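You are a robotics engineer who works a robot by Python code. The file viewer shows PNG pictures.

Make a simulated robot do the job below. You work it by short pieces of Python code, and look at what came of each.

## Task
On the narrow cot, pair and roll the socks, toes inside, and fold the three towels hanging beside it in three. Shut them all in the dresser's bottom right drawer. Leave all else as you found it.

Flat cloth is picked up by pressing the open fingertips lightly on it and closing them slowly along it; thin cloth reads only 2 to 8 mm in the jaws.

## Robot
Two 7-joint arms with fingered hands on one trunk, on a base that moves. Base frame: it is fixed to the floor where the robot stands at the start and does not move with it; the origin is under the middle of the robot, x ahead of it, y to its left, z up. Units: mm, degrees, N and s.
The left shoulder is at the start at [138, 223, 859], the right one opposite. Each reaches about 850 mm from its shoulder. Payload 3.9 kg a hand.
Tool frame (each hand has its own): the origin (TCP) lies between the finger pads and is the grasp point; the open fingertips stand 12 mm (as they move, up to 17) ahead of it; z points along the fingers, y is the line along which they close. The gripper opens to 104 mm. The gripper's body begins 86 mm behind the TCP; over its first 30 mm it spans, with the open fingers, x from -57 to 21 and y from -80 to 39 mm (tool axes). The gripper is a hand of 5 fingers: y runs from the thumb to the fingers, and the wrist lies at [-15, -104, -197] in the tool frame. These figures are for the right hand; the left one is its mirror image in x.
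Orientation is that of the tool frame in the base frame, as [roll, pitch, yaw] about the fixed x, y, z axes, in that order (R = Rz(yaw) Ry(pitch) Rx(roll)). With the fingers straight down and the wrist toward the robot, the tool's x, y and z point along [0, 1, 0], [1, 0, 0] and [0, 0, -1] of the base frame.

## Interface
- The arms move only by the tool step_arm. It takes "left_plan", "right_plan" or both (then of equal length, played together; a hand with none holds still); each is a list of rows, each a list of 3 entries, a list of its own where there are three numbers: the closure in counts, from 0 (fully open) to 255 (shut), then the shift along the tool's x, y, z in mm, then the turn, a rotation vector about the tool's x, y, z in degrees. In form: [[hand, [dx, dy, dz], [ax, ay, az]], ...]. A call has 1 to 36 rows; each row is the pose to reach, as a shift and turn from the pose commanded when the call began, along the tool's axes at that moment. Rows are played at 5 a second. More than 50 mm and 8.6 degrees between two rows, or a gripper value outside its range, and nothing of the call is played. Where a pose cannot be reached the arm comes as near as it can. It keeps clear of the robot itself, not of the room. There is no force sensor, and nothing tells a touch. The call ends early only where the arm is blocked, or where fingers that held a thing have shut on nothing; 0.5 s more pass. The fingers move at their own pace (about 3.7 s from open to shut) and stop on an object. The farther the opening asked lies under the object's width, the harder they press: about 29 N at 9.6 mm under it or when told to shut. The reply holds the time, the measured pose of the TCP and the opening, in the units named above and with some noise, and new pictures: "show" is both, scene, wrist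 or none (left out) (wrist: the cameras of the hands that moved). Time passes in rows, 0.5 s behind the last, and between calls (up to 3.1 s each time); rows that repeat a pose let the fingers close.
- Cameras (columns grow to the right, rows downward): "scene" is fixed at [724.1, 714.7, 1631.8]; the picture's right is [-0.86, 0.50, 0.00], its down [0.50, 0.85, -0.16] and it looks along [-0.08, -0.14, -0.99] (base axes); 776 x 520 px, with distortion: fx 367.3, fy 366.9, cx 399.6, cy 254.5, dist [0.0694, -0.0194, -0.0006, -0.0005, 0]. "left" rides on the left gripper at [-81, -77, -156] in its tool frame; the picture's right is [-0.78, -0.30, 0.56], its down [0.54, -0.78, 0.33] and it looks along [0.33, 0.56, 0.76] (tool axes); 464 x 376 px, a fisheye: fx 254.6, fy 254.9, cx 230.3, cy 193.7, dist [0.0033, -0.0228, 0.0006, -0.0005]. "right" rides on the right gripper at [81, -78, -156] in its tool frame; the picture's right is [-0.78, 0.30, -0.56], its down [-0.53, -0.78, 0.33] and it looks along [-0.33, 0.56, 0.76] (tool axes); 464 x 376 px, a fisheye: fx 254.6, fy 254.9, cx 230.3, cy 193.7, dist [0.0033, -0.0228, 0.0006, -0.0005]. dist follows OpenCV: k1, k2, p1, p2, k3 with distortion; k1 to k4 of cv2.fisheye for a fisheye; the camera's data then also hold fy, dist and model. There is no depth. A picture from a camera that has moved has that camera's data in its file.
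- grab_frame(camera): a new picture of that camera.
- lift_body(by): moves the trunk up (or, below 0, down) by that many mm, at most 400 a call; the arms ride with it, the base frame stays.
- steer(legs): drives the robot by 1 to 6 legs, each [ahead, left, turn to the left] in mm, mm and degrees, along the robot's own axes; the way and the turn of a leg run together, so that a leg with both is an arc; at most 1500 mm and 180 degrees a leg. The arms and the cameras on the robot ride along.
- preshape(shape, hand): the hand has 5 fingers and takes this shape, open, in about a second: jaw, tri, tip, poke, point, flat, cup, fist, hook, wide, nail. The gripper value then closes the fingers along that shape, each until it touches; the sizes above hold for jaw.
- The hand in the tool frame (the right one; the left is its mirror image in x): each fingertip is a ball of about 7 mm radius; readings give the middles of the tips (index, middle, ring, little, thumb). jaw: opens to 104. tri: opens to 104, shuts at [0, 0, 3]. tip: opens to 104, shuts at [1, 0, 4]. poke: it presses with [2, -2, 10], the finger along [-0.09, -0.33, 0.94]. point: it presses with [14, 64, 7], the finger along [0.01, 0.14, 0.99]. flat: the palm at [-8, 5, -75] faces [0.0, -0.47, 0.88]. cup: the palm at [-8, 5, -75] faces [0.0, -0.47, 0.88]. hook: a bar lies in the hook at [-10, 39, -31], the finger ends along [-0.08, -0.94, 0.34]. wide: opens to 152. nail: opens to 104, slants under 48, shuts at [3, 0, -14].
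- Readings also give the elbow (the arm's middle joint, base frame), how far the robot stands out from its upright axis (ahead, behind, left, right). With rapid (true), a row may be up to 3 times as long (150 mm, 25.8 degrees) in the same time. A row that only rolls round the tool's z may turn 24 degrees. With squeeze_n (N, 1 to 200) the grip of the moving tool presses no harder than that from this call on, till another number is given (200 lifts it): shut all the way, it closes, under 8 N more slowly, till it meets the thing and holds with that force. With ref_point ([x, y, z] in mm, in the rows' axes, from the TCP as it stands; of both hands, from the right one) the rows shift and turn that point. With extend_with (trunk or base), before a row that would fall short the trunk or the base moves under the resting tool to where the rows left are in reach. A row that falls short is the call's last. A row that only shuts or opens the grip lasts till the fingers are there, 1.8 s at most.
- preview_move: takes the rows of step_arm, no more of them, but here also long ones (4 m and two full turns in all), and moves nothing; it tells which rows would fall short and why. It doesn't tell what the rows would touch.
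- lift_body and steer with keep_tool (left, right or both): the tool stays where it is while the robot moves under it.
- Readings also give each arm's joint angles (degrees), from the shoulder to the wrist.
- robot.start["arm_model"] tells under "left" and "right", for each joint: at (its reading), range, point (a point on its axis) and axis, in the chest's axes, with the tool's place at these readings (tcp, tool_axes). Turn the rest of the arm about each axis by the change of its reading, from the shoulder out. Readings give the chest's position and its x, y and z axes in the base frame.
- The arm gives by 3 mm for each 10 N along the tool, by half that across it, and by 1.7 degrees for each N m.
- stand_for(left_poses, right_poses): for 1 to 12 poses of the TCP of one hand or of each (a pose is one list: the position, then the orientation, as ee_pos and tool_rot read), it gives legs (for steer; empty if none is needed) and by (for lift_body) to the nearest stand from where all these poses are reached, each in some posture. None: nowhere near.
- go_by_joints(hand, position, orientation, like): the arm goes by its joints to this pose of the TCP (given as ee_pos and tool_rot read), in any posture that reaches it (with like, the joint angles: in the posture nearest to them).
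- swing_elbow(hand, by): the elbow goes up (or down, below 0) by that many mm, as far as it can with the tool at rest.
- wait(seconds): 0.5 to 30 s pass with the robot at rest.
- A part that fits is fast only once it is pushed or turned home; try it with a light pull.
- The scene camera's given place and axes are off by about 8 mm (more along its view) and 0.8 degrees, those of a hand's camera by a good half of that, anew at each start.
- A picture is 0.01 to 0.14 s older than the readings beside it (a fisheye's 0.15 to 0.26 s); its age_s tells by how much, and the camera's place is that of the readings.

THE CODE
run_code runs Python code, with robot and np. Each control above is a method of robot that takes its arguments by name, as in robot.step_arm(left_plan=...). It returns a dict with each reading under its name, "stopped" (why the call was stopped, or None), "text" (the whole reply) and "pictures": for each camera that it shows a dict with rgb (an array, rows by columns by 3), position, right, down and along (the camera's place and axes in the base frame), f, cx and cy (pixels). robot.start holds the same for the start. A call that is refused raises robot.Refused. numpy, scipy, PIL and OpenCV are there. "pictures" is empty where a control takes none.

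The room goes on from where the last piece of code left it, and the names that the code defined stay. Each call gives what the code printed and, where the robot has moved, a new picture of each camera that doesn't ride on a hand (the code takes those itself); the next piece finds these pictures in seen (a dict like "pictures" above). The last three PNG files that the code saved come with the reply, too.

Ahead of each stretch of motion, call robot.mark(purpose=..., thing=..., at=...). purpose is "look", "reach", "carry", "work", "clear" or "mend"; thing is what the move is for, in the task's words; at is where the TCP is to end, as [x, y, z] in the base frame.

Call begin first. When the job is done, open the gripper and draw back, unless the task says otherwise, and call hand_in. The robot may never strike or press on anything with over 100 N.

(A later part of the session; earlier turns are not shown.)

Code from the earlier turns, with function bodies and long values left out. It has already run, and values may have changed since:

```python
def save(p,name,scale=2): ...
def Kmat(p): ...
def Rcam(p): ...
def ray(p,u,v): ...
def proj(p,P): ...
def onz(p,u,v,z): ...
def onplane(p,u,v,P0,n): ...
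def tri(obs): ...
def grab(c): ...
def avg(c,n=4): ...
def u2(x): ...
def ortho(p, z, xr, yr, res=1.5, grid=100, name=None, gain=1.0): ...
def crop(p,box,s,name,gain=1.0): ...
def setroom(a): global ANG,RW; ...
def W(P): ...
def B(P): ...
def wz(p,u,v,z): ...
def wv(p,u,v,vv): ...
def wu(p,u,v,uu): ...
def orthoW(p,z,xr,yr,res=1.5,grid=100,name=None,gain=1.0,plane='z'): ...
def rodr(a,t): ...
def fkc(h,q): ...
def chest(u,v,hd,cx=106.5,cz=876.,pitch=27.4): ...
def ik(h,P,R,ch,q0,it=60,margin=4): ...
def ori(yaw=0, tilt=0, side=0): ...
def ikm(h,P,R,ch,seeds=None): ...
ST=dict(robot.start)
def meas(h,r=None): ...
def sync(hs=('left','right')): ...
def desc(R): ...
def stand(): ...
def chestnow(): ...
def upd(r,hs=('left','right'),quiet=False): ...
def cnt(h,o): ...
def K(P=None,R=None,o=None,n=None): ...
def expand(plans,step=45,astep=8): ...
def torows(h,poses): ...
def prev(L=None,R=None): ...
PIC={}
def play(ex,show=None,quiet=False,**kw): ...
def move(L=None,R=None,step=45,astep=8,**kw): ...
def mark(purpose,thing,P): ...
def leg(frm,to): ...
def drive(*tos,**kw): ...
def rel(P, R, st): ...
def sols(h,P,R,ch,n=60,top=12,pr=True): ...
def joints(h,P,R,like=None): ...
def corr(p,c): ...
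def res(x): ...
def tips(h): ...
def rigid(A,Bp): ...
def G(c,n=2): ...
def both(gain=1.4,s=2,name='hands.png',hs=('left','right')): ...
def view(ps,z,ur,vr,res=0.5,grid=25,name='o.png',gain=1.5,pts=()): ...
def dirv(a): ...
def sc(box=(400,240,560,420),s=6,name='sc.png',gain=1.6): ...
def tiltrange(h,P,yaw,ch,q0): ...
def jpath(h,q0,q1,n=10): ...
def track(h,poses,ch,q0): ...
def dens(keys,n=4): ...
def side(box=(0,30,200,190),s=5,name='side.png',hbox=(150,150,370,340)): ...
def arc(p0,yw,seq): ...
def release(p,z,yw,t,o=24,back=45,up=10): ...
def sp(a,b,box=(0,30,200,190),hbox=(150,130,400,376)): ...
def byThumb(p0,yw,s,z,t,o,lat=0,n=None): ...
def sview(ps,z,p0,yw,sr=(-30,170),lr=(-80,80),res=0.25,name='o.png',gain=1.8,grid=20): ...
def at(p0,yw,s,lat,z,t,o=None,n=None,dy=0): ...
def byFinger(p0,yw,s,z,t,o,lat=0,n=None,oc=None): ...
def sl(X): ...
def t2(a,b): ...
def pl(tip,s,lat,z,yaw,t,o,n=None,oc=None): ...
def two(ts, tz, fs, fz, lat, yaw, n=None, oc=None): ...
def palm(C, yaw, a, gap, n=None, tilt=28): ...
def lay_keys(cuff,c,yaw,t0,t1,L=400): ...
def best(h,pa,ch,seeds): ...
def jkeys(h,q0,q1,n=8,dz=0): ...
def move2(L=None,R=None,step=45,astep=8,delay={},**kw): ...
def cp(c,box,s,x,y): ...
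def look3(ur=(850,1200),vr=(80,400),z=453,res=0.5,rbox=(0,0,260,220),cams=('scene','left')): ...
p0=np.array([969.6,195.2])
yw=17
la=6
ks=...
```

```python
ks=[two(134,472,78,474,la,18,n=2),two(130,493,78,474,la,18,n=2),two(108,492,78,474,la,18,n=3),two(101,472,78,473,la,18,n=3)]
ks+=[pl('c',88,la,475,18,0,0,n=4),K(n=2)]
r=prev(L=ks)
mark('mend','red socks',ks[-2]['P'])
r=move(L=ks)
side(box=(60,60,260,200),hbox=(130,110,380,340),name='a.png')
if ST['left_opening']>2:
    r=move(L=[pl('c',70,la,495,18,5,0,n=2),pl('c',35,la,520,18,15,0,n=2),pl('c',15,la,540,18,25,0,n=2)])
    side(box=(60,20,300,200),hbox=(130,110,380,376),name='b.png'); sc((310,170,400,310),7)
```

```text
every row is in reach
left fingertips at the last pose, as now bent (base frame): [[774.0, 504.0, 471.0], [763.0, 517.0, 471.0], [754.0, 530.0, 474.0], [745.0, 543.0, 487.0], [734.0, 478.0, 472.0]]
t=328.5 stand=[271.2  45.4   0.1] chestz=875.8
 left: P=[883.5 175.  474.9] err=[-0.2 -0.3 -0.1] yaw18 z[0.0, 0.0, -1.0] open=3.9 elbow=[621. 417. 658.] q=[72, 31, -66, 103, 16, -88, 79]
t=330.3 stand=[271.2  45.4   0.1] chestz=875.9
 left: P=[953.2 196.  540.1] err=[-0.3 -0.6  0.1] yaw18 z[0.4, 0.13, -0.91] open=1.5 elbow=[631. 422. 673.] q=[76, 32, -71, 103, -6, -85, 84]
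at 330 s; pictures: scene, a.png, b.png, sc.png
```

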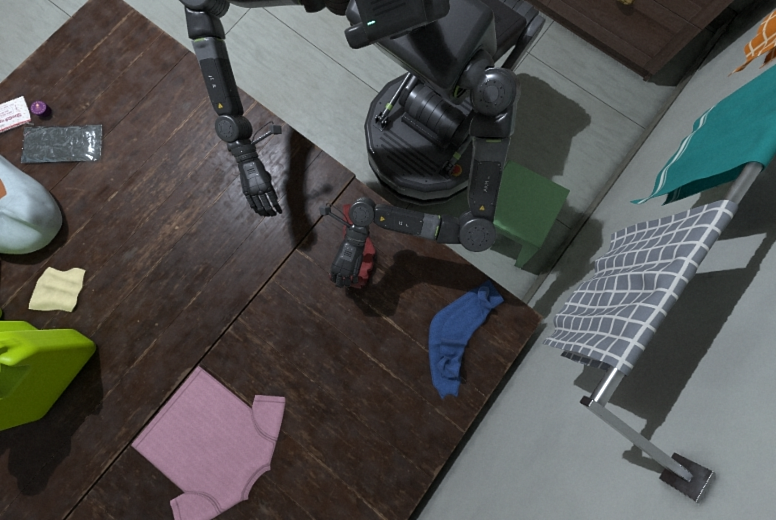

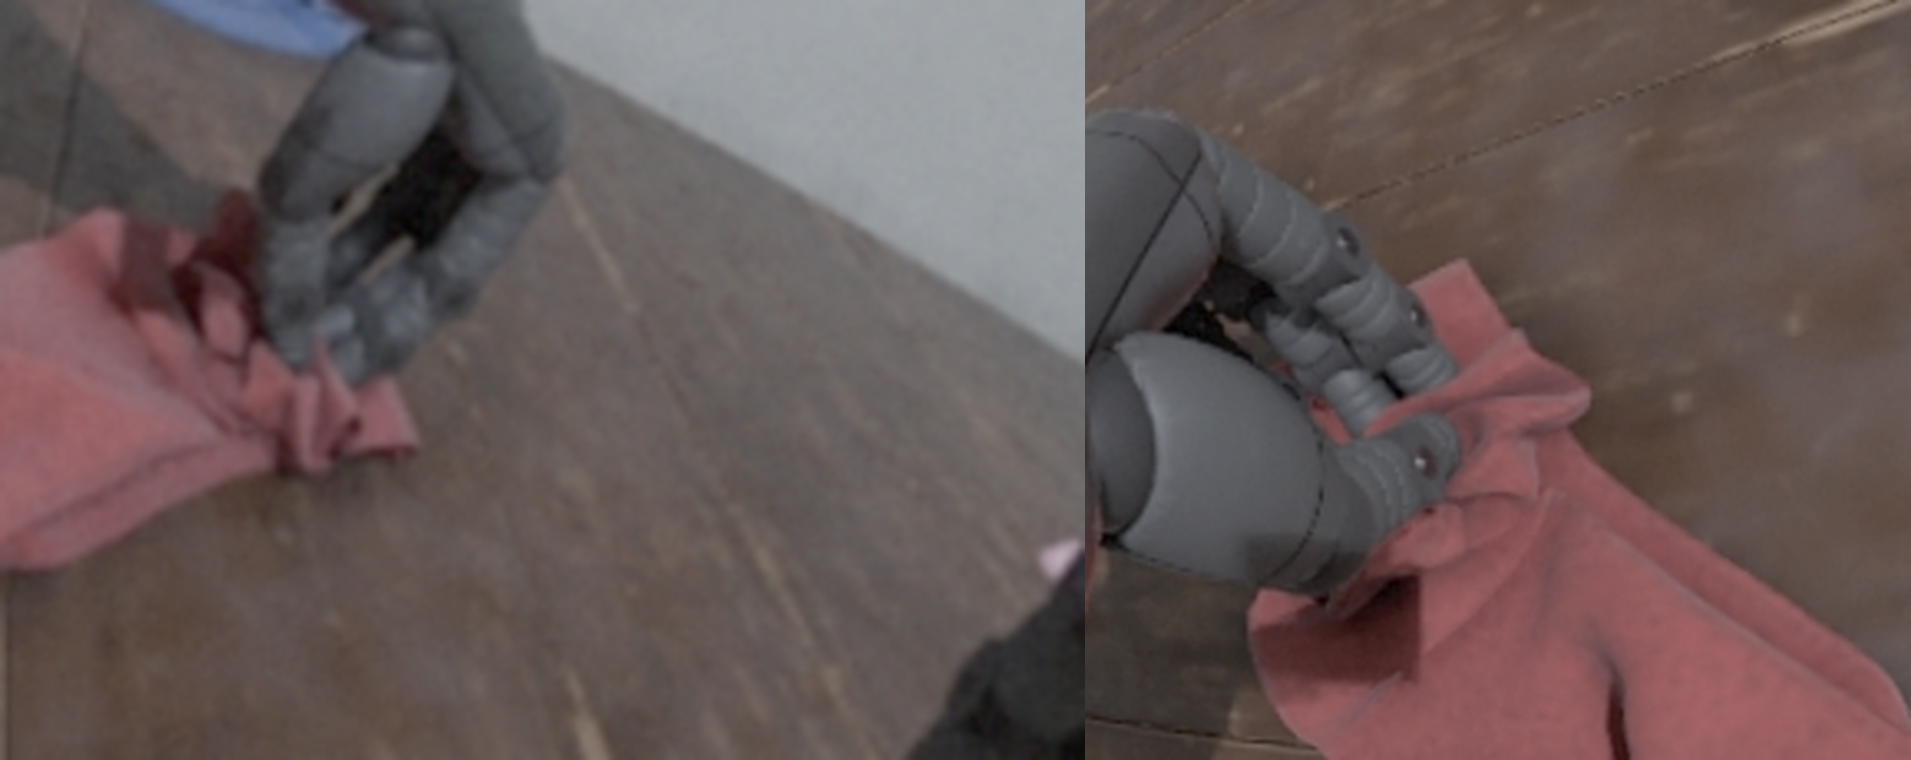

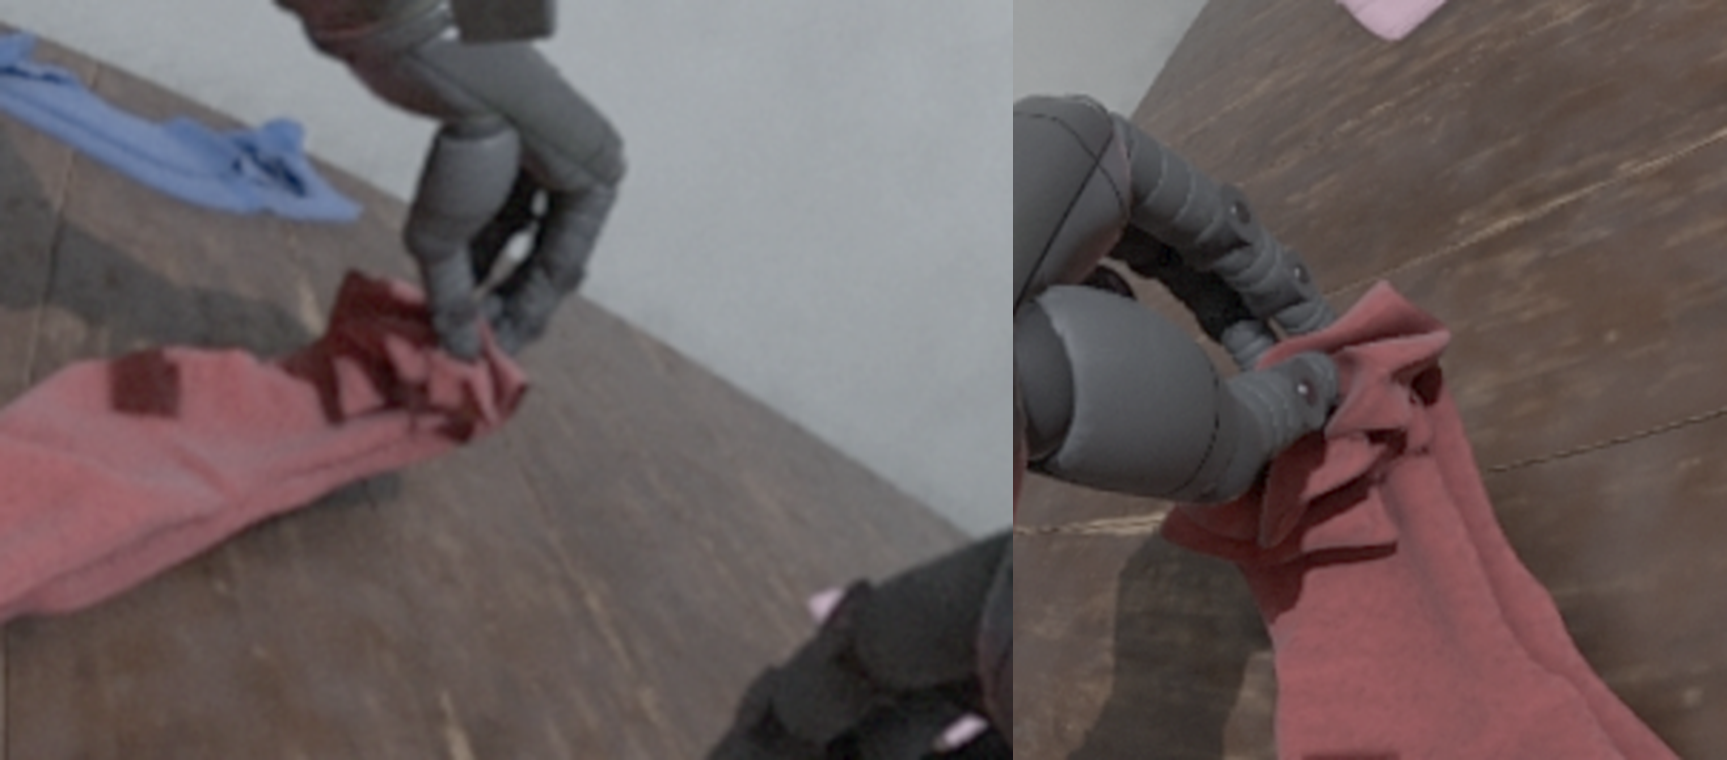

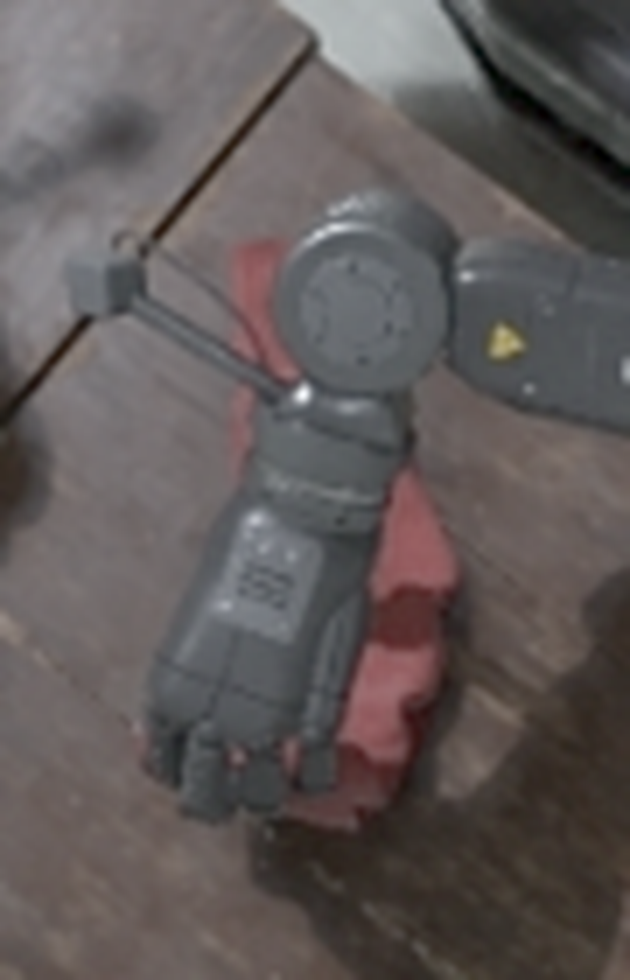

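```python
mark('work','red socks',pl('c',100,la,500,21,50,0)['P'])
r=move(L=[pl('c',45,la,542,19,36,0),pl('c',78,la-1,533,21,48,0),pl('c',96,la-3,512,22,52,0)],step=20)
side(box=(40,20,280,200),hbox=(130,110,380,376),name='b.png')
```

```text
t=331.9 stand=[271.2  45.4   0.1] chestz=876.2
 left: P=[876.2 169.3 512. ] err=[-0.7 -0.7  0. ] yaw22 z[0.73, 0.29, -0.61] open=1.3 elbow=[595. 390. 618.] q=[65, 26, -87, 101, -48, -100, 100]
at 337 s; pictures: scene, b.png
```

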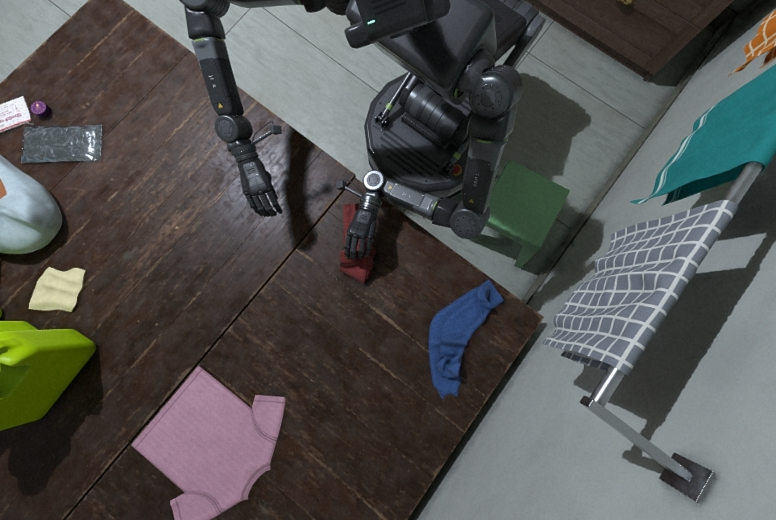

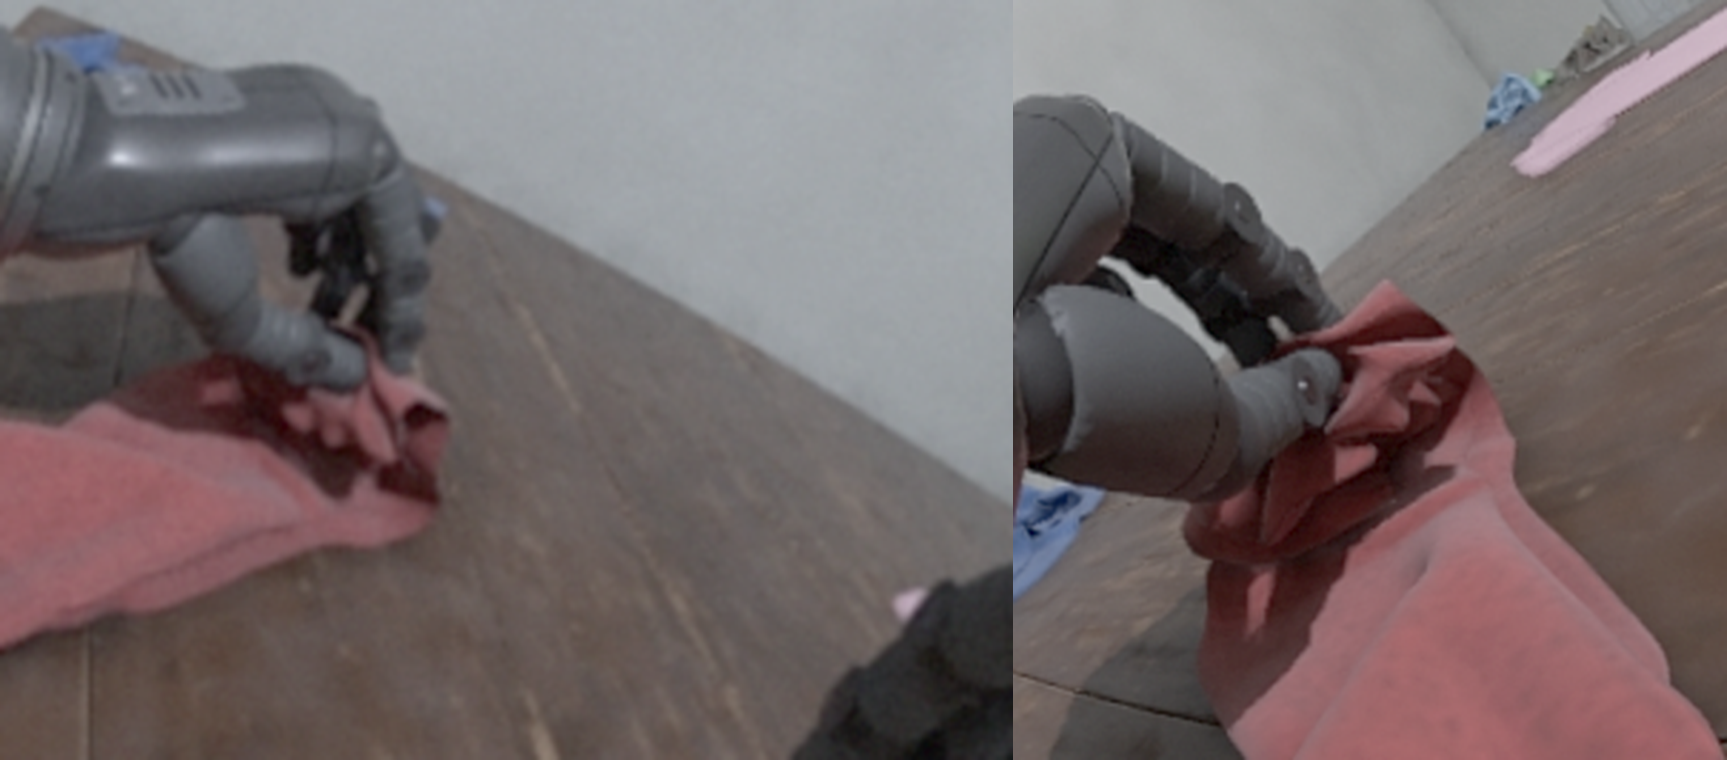

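```python
la=2
mark('work','red socks',pl('c',122,la,484,22,50,0)['P'])
r=move(L=[pl('c',108,la,497,22,52,0,n=2),pl('c',122,la,487,22,50,0,n=2)])
side(box=(20,20,260,200),hbox=(130,110,380,376),name='a.png')
r=move(L=[two(141,476,116,491,la,22,n=2),two(158,478,118,484,la,22,n=3),two(172,484,118,476,la,22,n=3)])
side(box=(20,20,260,200),hbox=(130,110,380,376),name='b.png')
sview([PIC['left'],PIC['right']],468,p0,yw,sr=(20,220),lr=(-90,70),res=0.2)
```

```text
t=338.8 stand=[271.2  45.4   0.1] chestz=876.3
 left: P=[851.3 161.1 486.3] err=[-1.1 -0.3 -0.7] yaw22 z[0.71, 0.28, -0.64] open=1.3 elbow=[582. 383. 605.] q=[61, 24, -88, 101, -50, -102, 101]
t=341.4 stand=[271.2  45.4   0.1] chestz=876.3
 left: P=[830.1 154.6 484. ] err=[-0.7 -0.3  0.5] yaw22 z[-0.12, -0.05, -0.99] open=41.8 elbow=[605. 399. 631.] q=[66, 27, -58, 110, 18, -100, 79]
at 341 s; pictures: scene, a.png, b.png, o.png
```

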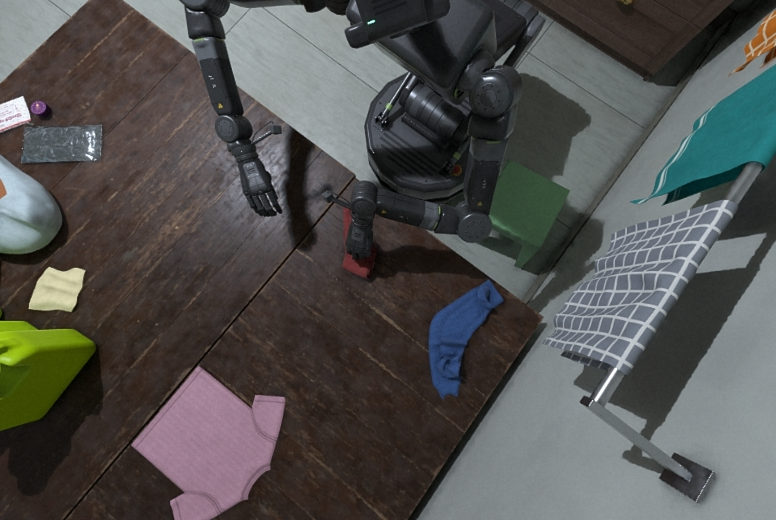

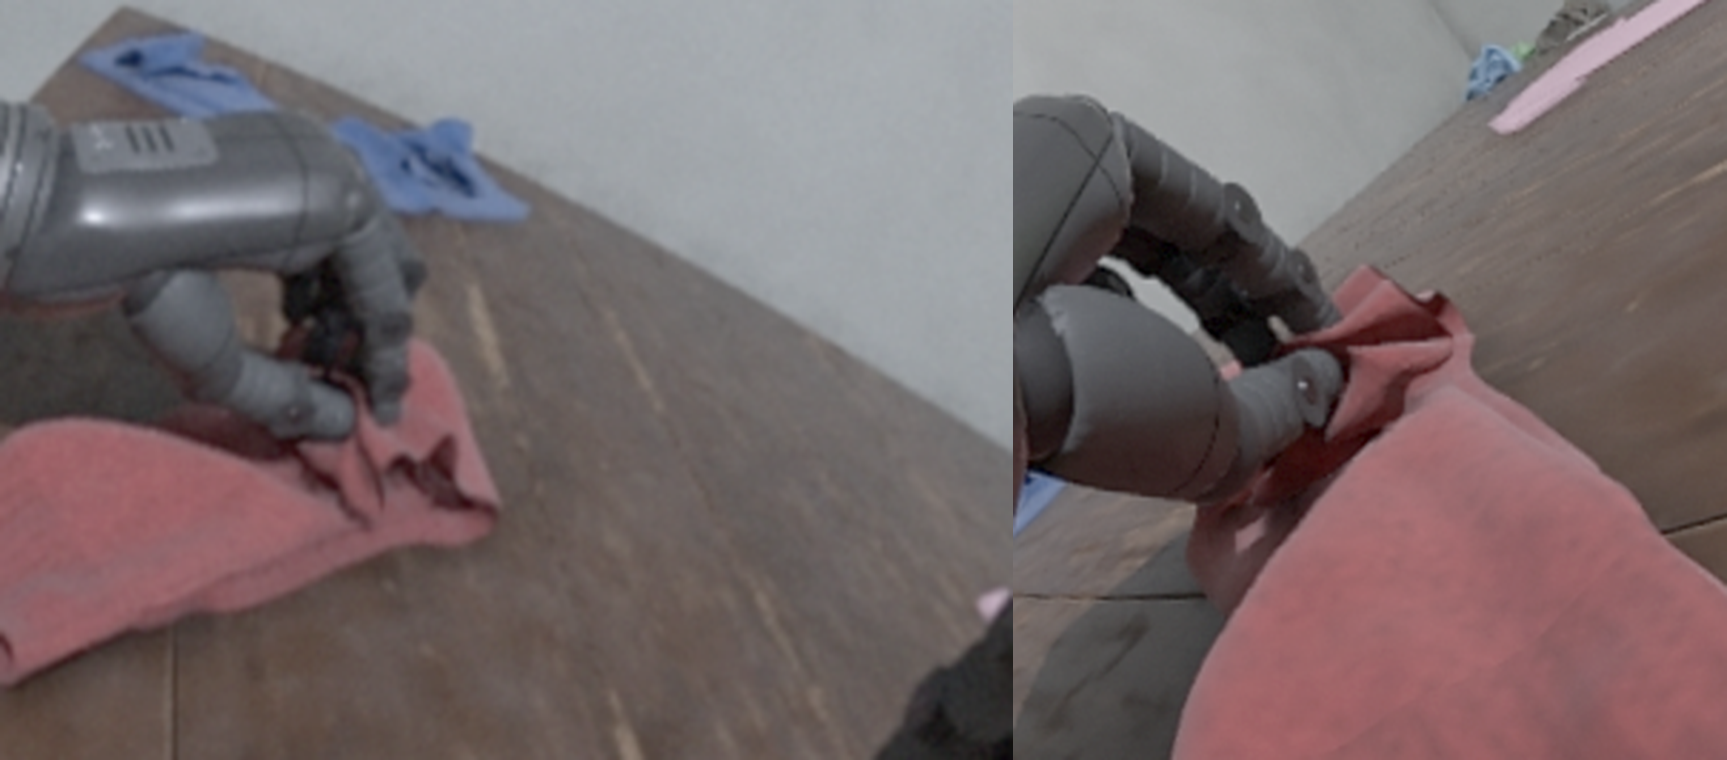

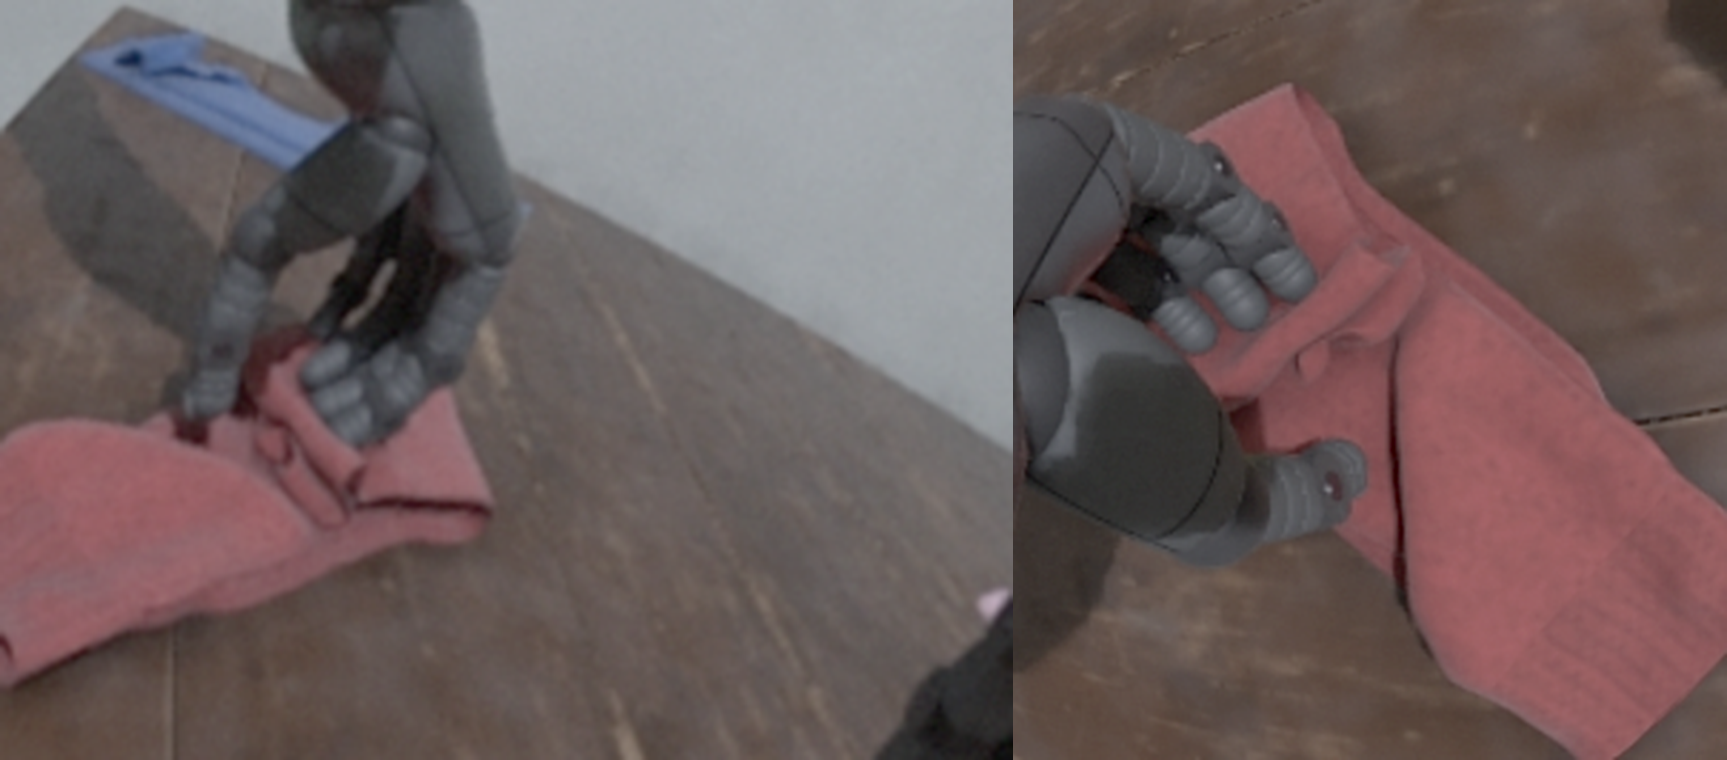

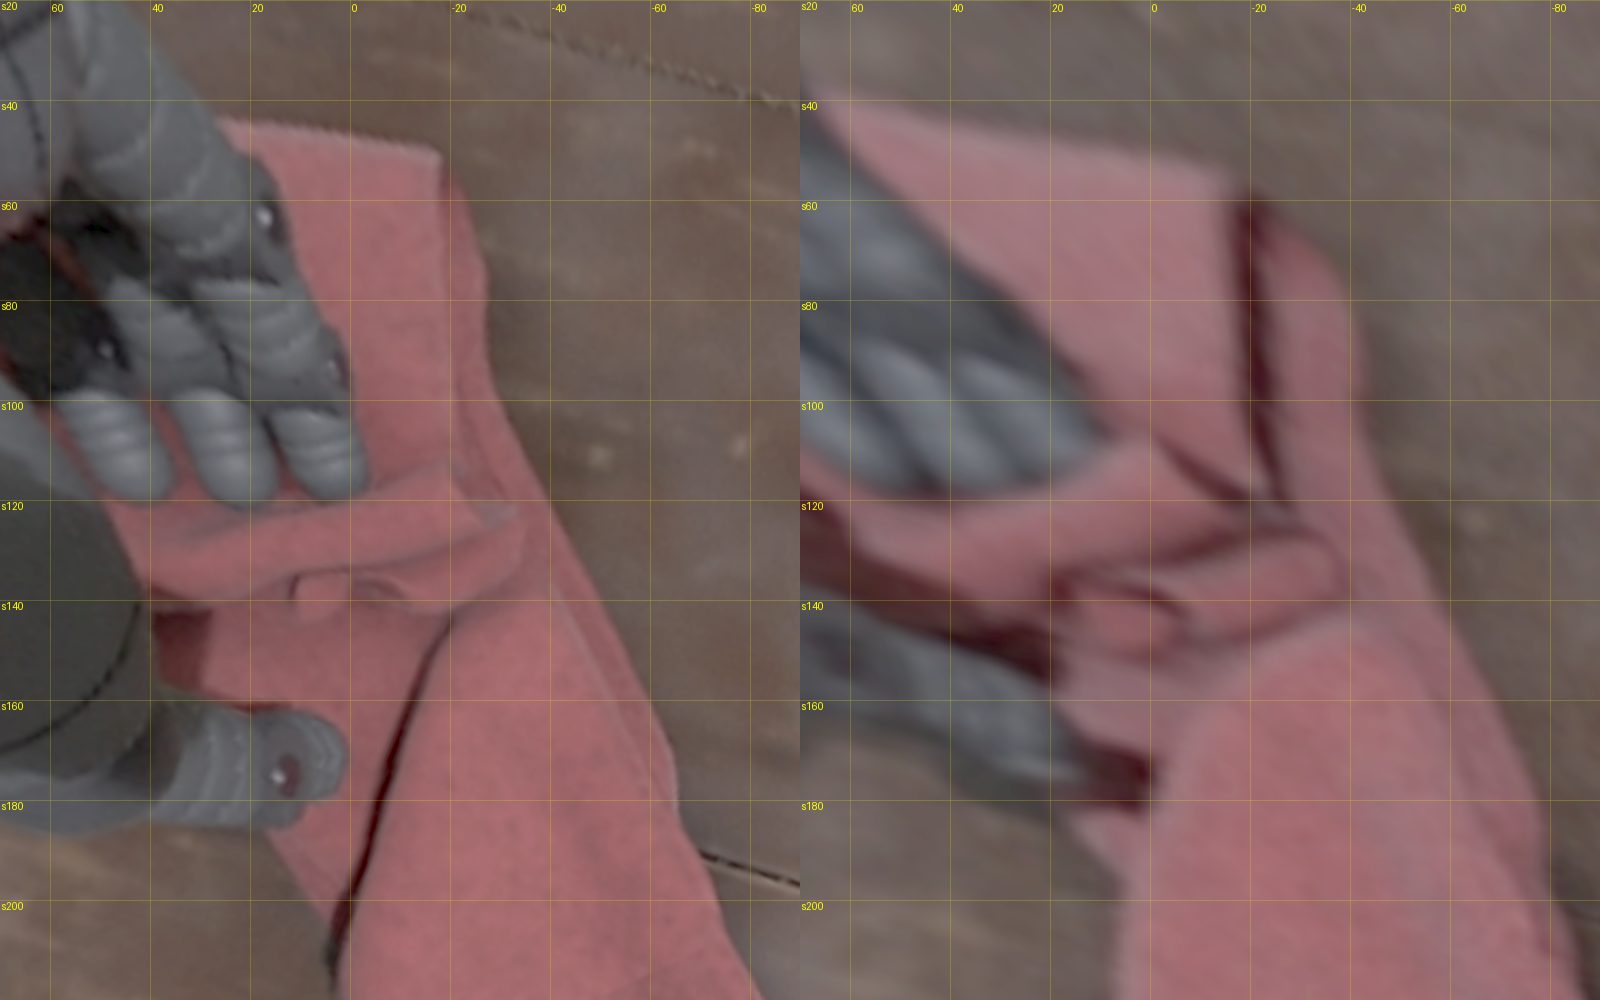

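```python
la=3
ks=[two(160,468,116,478,la,22,n=2),two(146,466,114,478,la,22,n=3),pl('c',127,la,474,22,28,0,n=5),K(n=2)]
mark('mend','red socks',ks[-2]['P'])
r=move(L=ks)
side(box=(20,20,260,200),hbox=(130,110,380,376),name='a.png')
if ST['left_opening']>2:
    r=move(L=[pl('c',112,la,505,21,30,0,n=2),pl('c',75,la+3,526,20,32,0,n=2),pl('c',30,la+6,522,19,34,0,n=2),pl('c',-10,la+8,508,18,36,0,n=2)])
    side(box=(60,20,300,200),hbox=(130,110,380,376),name='b.png'); sc((310,170,400,310),7)
```

```text
t=344.5 stand=[271.2  45.4   0.1] chestz=875.5
 left: P=[846.7 160.5 474. ] err=[-0.5 -0.4  0. ] yaw22 z[0.44, 0.18, -0.88] open=5.2 elbow=[583. 397. 611.] q=[62, 27, -78, 110, -26, -98, 93]
t=346.7 stand=[271.2  45.4   0.1] chestz=876.4
 left: P=[975.2 208.1 508.3] err=[-0.7 -0.6  0.3] yaw18 z[0.56, 0.18, -0.81] open=1.8 elbow=[617. 414. 652.] q=[71, 30, -73, 95, -23, -77, 92]
at 347 s; pictures: scene, a.png, b.png, sc.png
```

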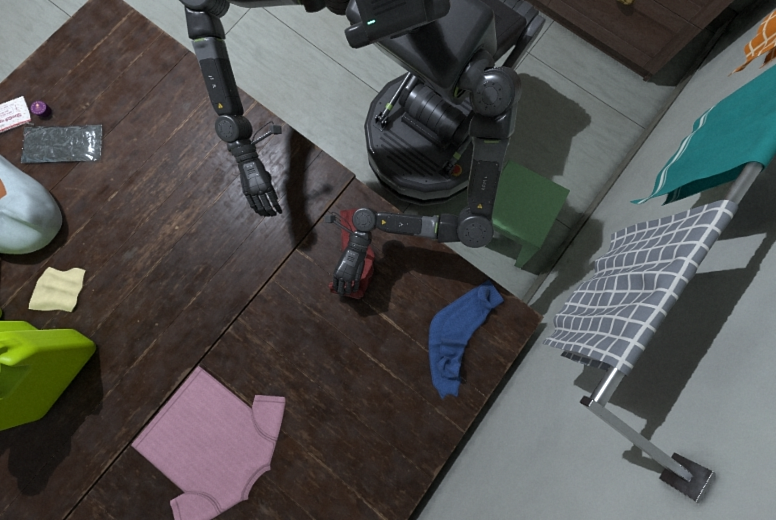

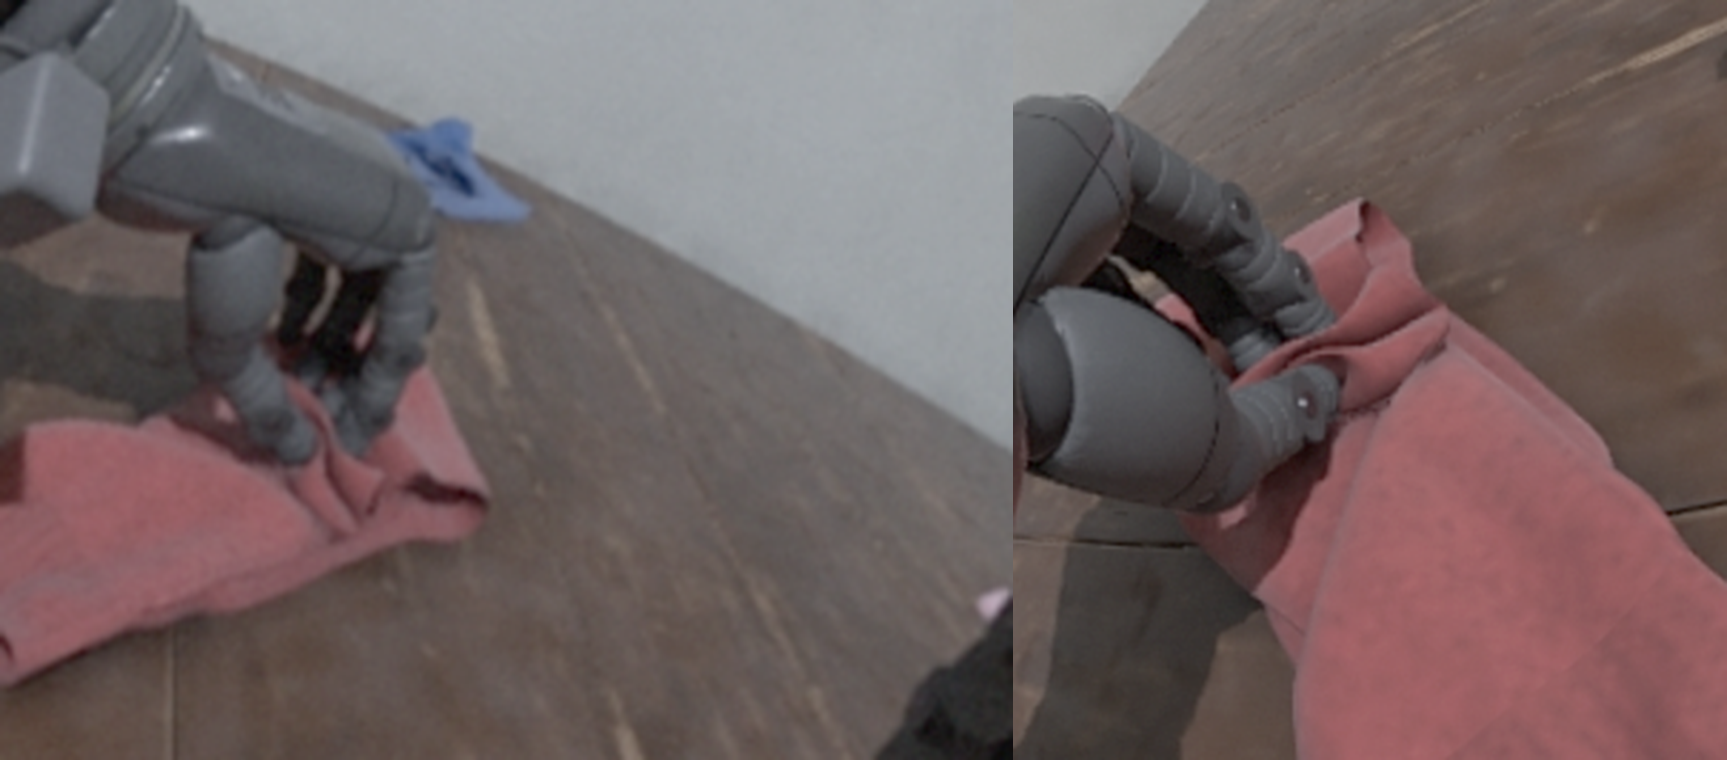

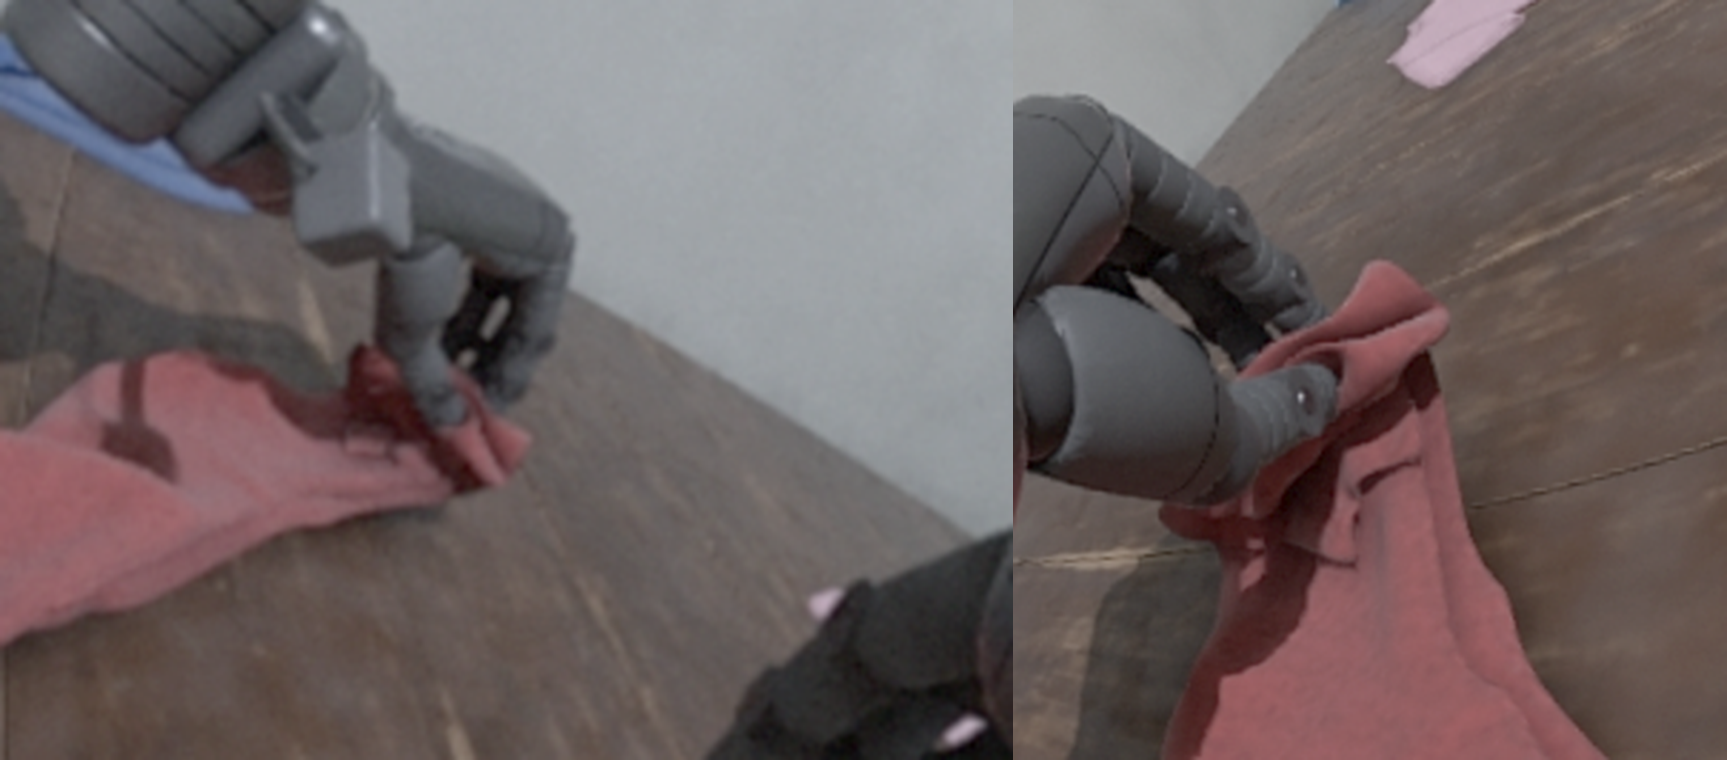

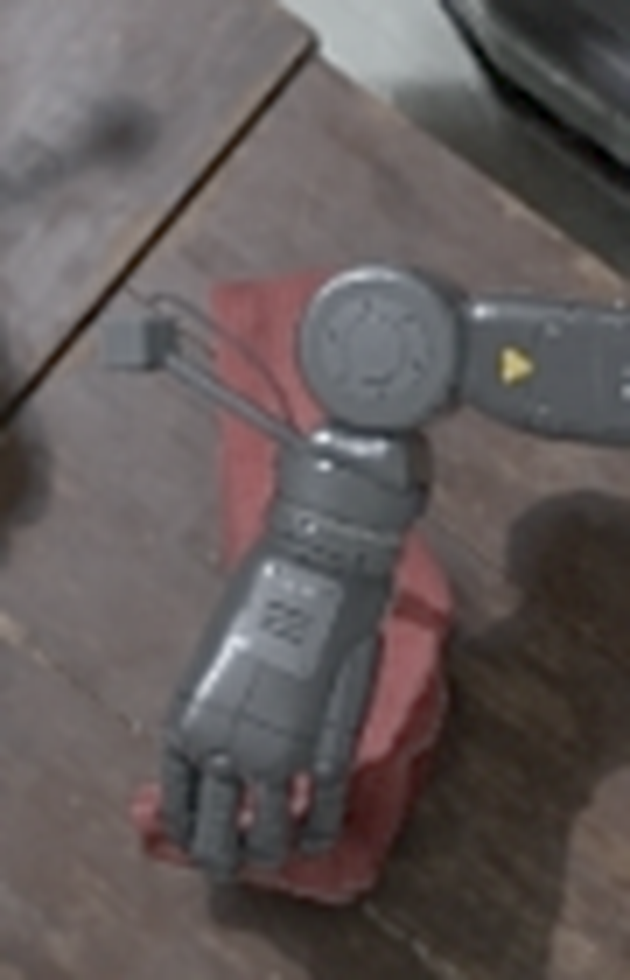

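```python
la=11
mark('work','red socks',pl('c',44,la,486,20,50,0)['P'])
r=move(L=[pl('c',12,la,508,19,44,0,n=2),pl('c',32,la,500,20,50,0,n=2),pl('c',44,la,487,20,50,0,n=2)])
side(box=(60,20,300,200),hbox=(130,110,380,376),name='b.png'); 
sview([PIC['right'],G('scene',4)],465,p0,yw,sr=(-40,160),lr=(-80,80),res=0.2)
```

```text
t=348.3 stand=[271.2  45.4   0.1] chestz=876.7
 left: P=[923.6 192.5 487. ] err=[-0.7 -0.4  0. ] yaw20 z[0.72, 0.26, -0.64] open=1.6 elbow=[592. 399. 621.] q=[64, 27, -82, 94, -46, -88, 104]
at 349 s; pictures: scene, b.png, o.png
```

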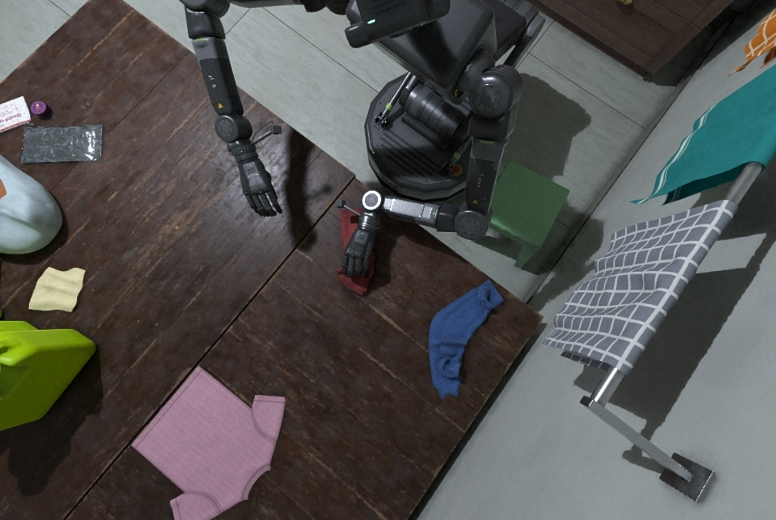

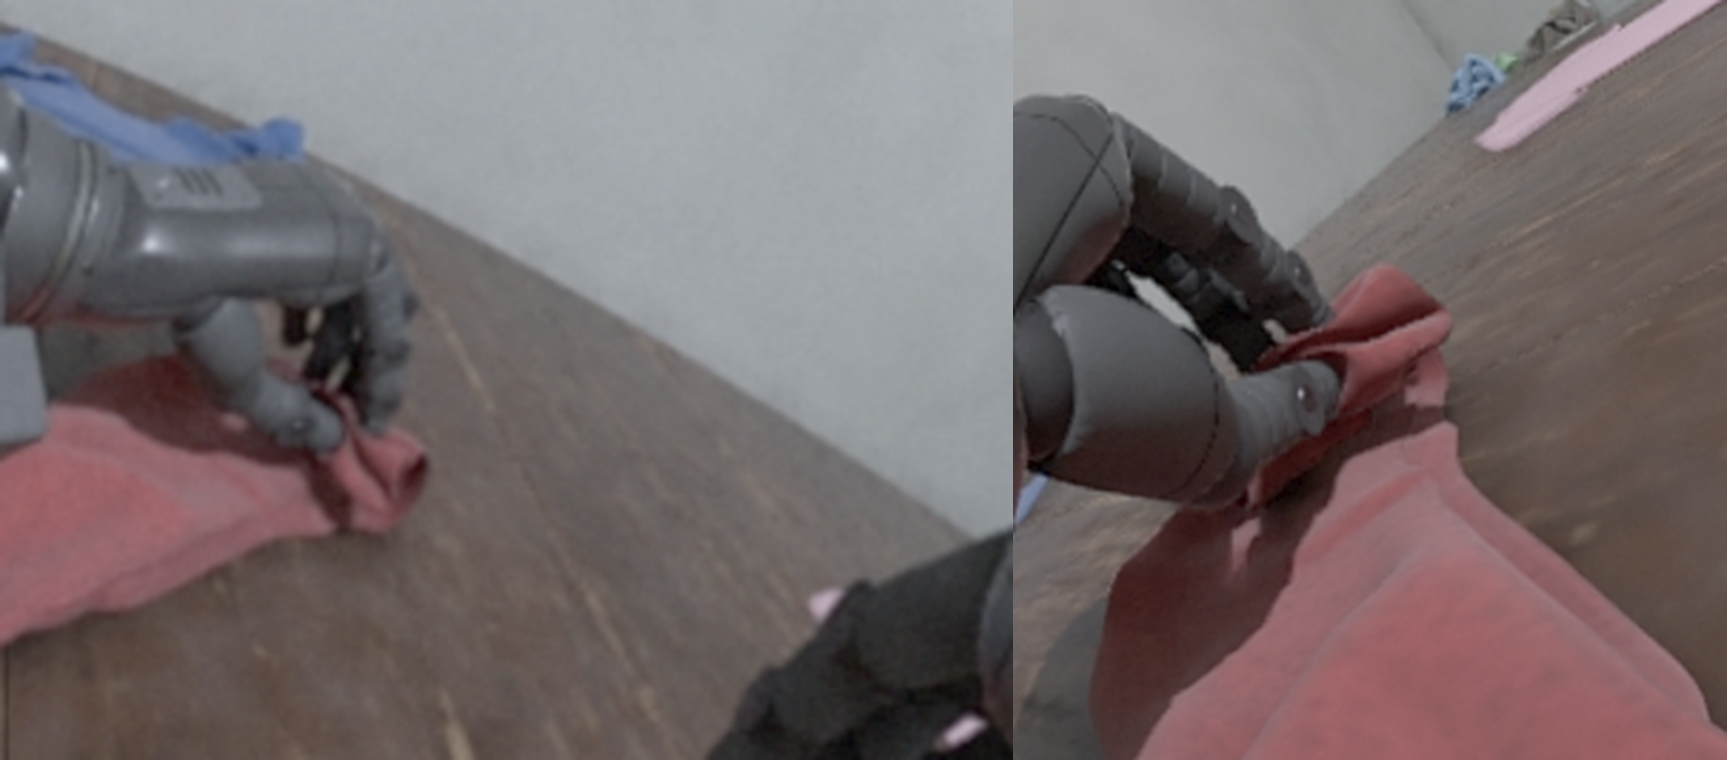

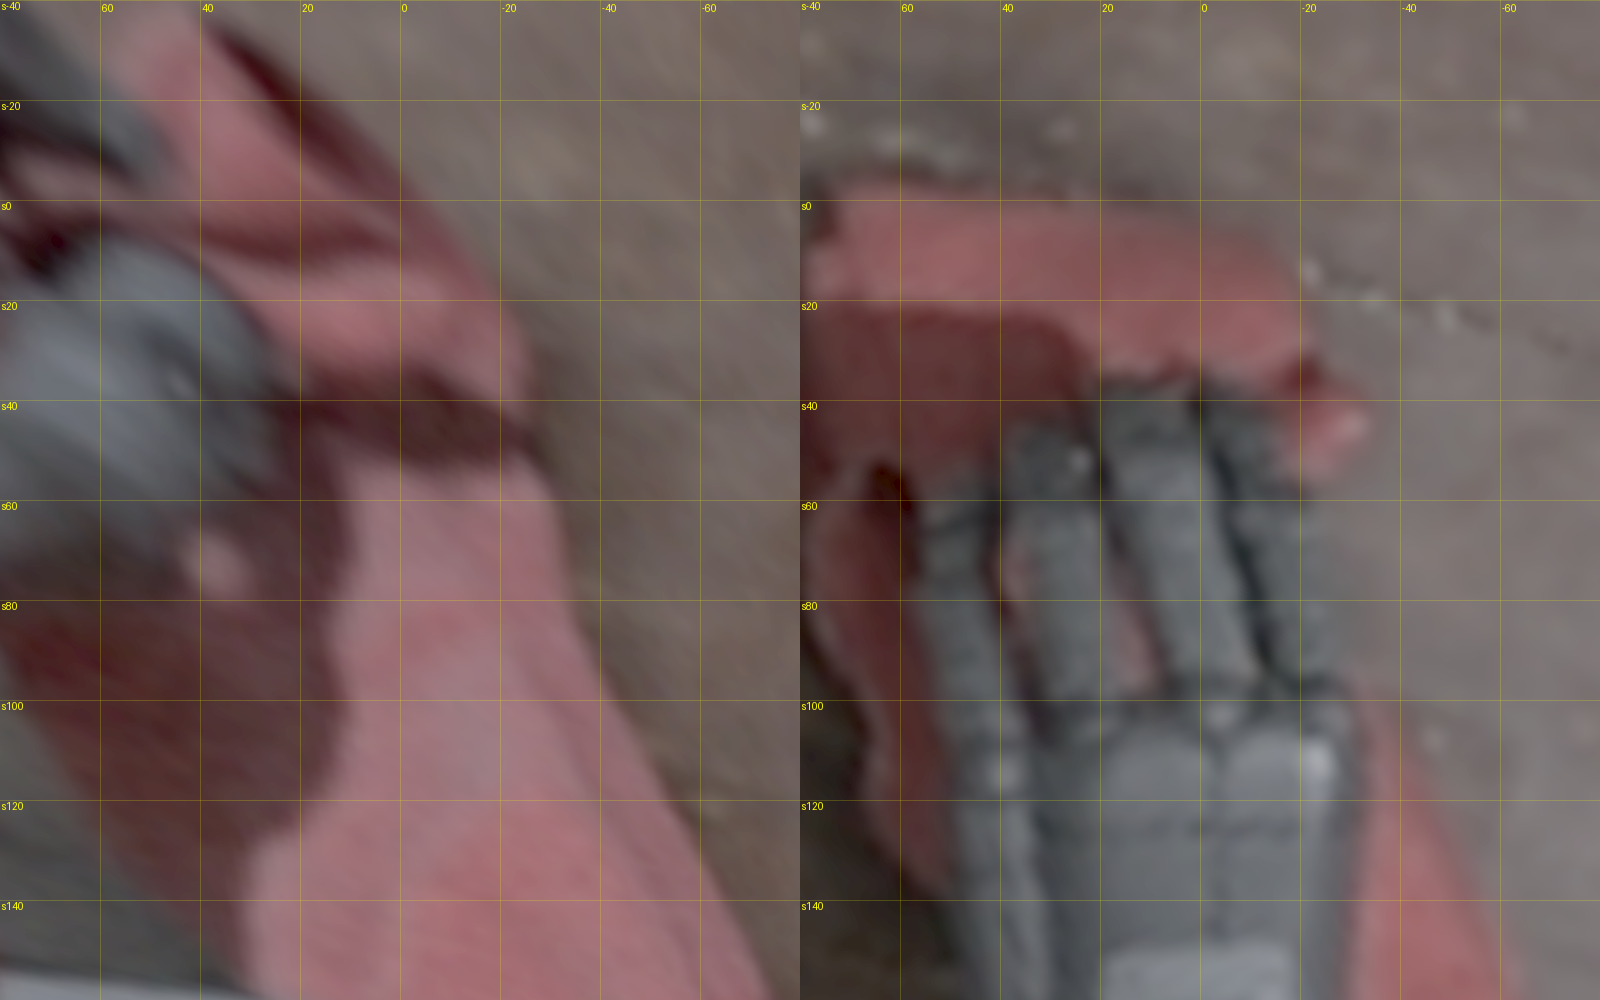

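```python
mark('work','red socks',two(88,486,38,474,la,20)['P'])
r=move(L=[two(62,478,37,491,la,20,n=2),two(80,482,39,486,la,20,n=3),two(88,488,39,472,la,20,n=3),two(88,490,39,470,la,20,n=1)])
side(box=(60,20,300,200),hbox=(130,110,380,376),name='a.png')
r=move(L=[two(86,505,37,490,la+3,20,n=3)])
side(box=(60,20,300,200),hbox=(130,110,380,376),name='b.png')
sview([PIC['left'],G('scene',4)],470,p0,yw,sr=(-40,160),lr=(-70,90),res=0.2)
```

```text
t=351.0 stand=[271.2  45.4   0.1] chestz=876.0
 left: P=[906.3 187.3 483.8] err=[-0.6 -0.3  0.5] yaw20 z[-0.34, -0.12, -0.93] open=38.3 elbow=[648. 392. 671.] q=[77, 25, -54, 85, 38, -92, 63]
t=352.1 stand=[271.2  45.4   0.1] chestz=876.0
 left: P=[907.1 190.6 500.3] err=[-0.5 -0.3 -0.6] yaw20 z[-0.25, -0.09, -0.96] open=37.0 elbow=[645. 404. 676.] q=[77, 28, -56, 91, 35, -92, 67]
at 352 s; pictures: scene, a.png, b.png, o.png
```

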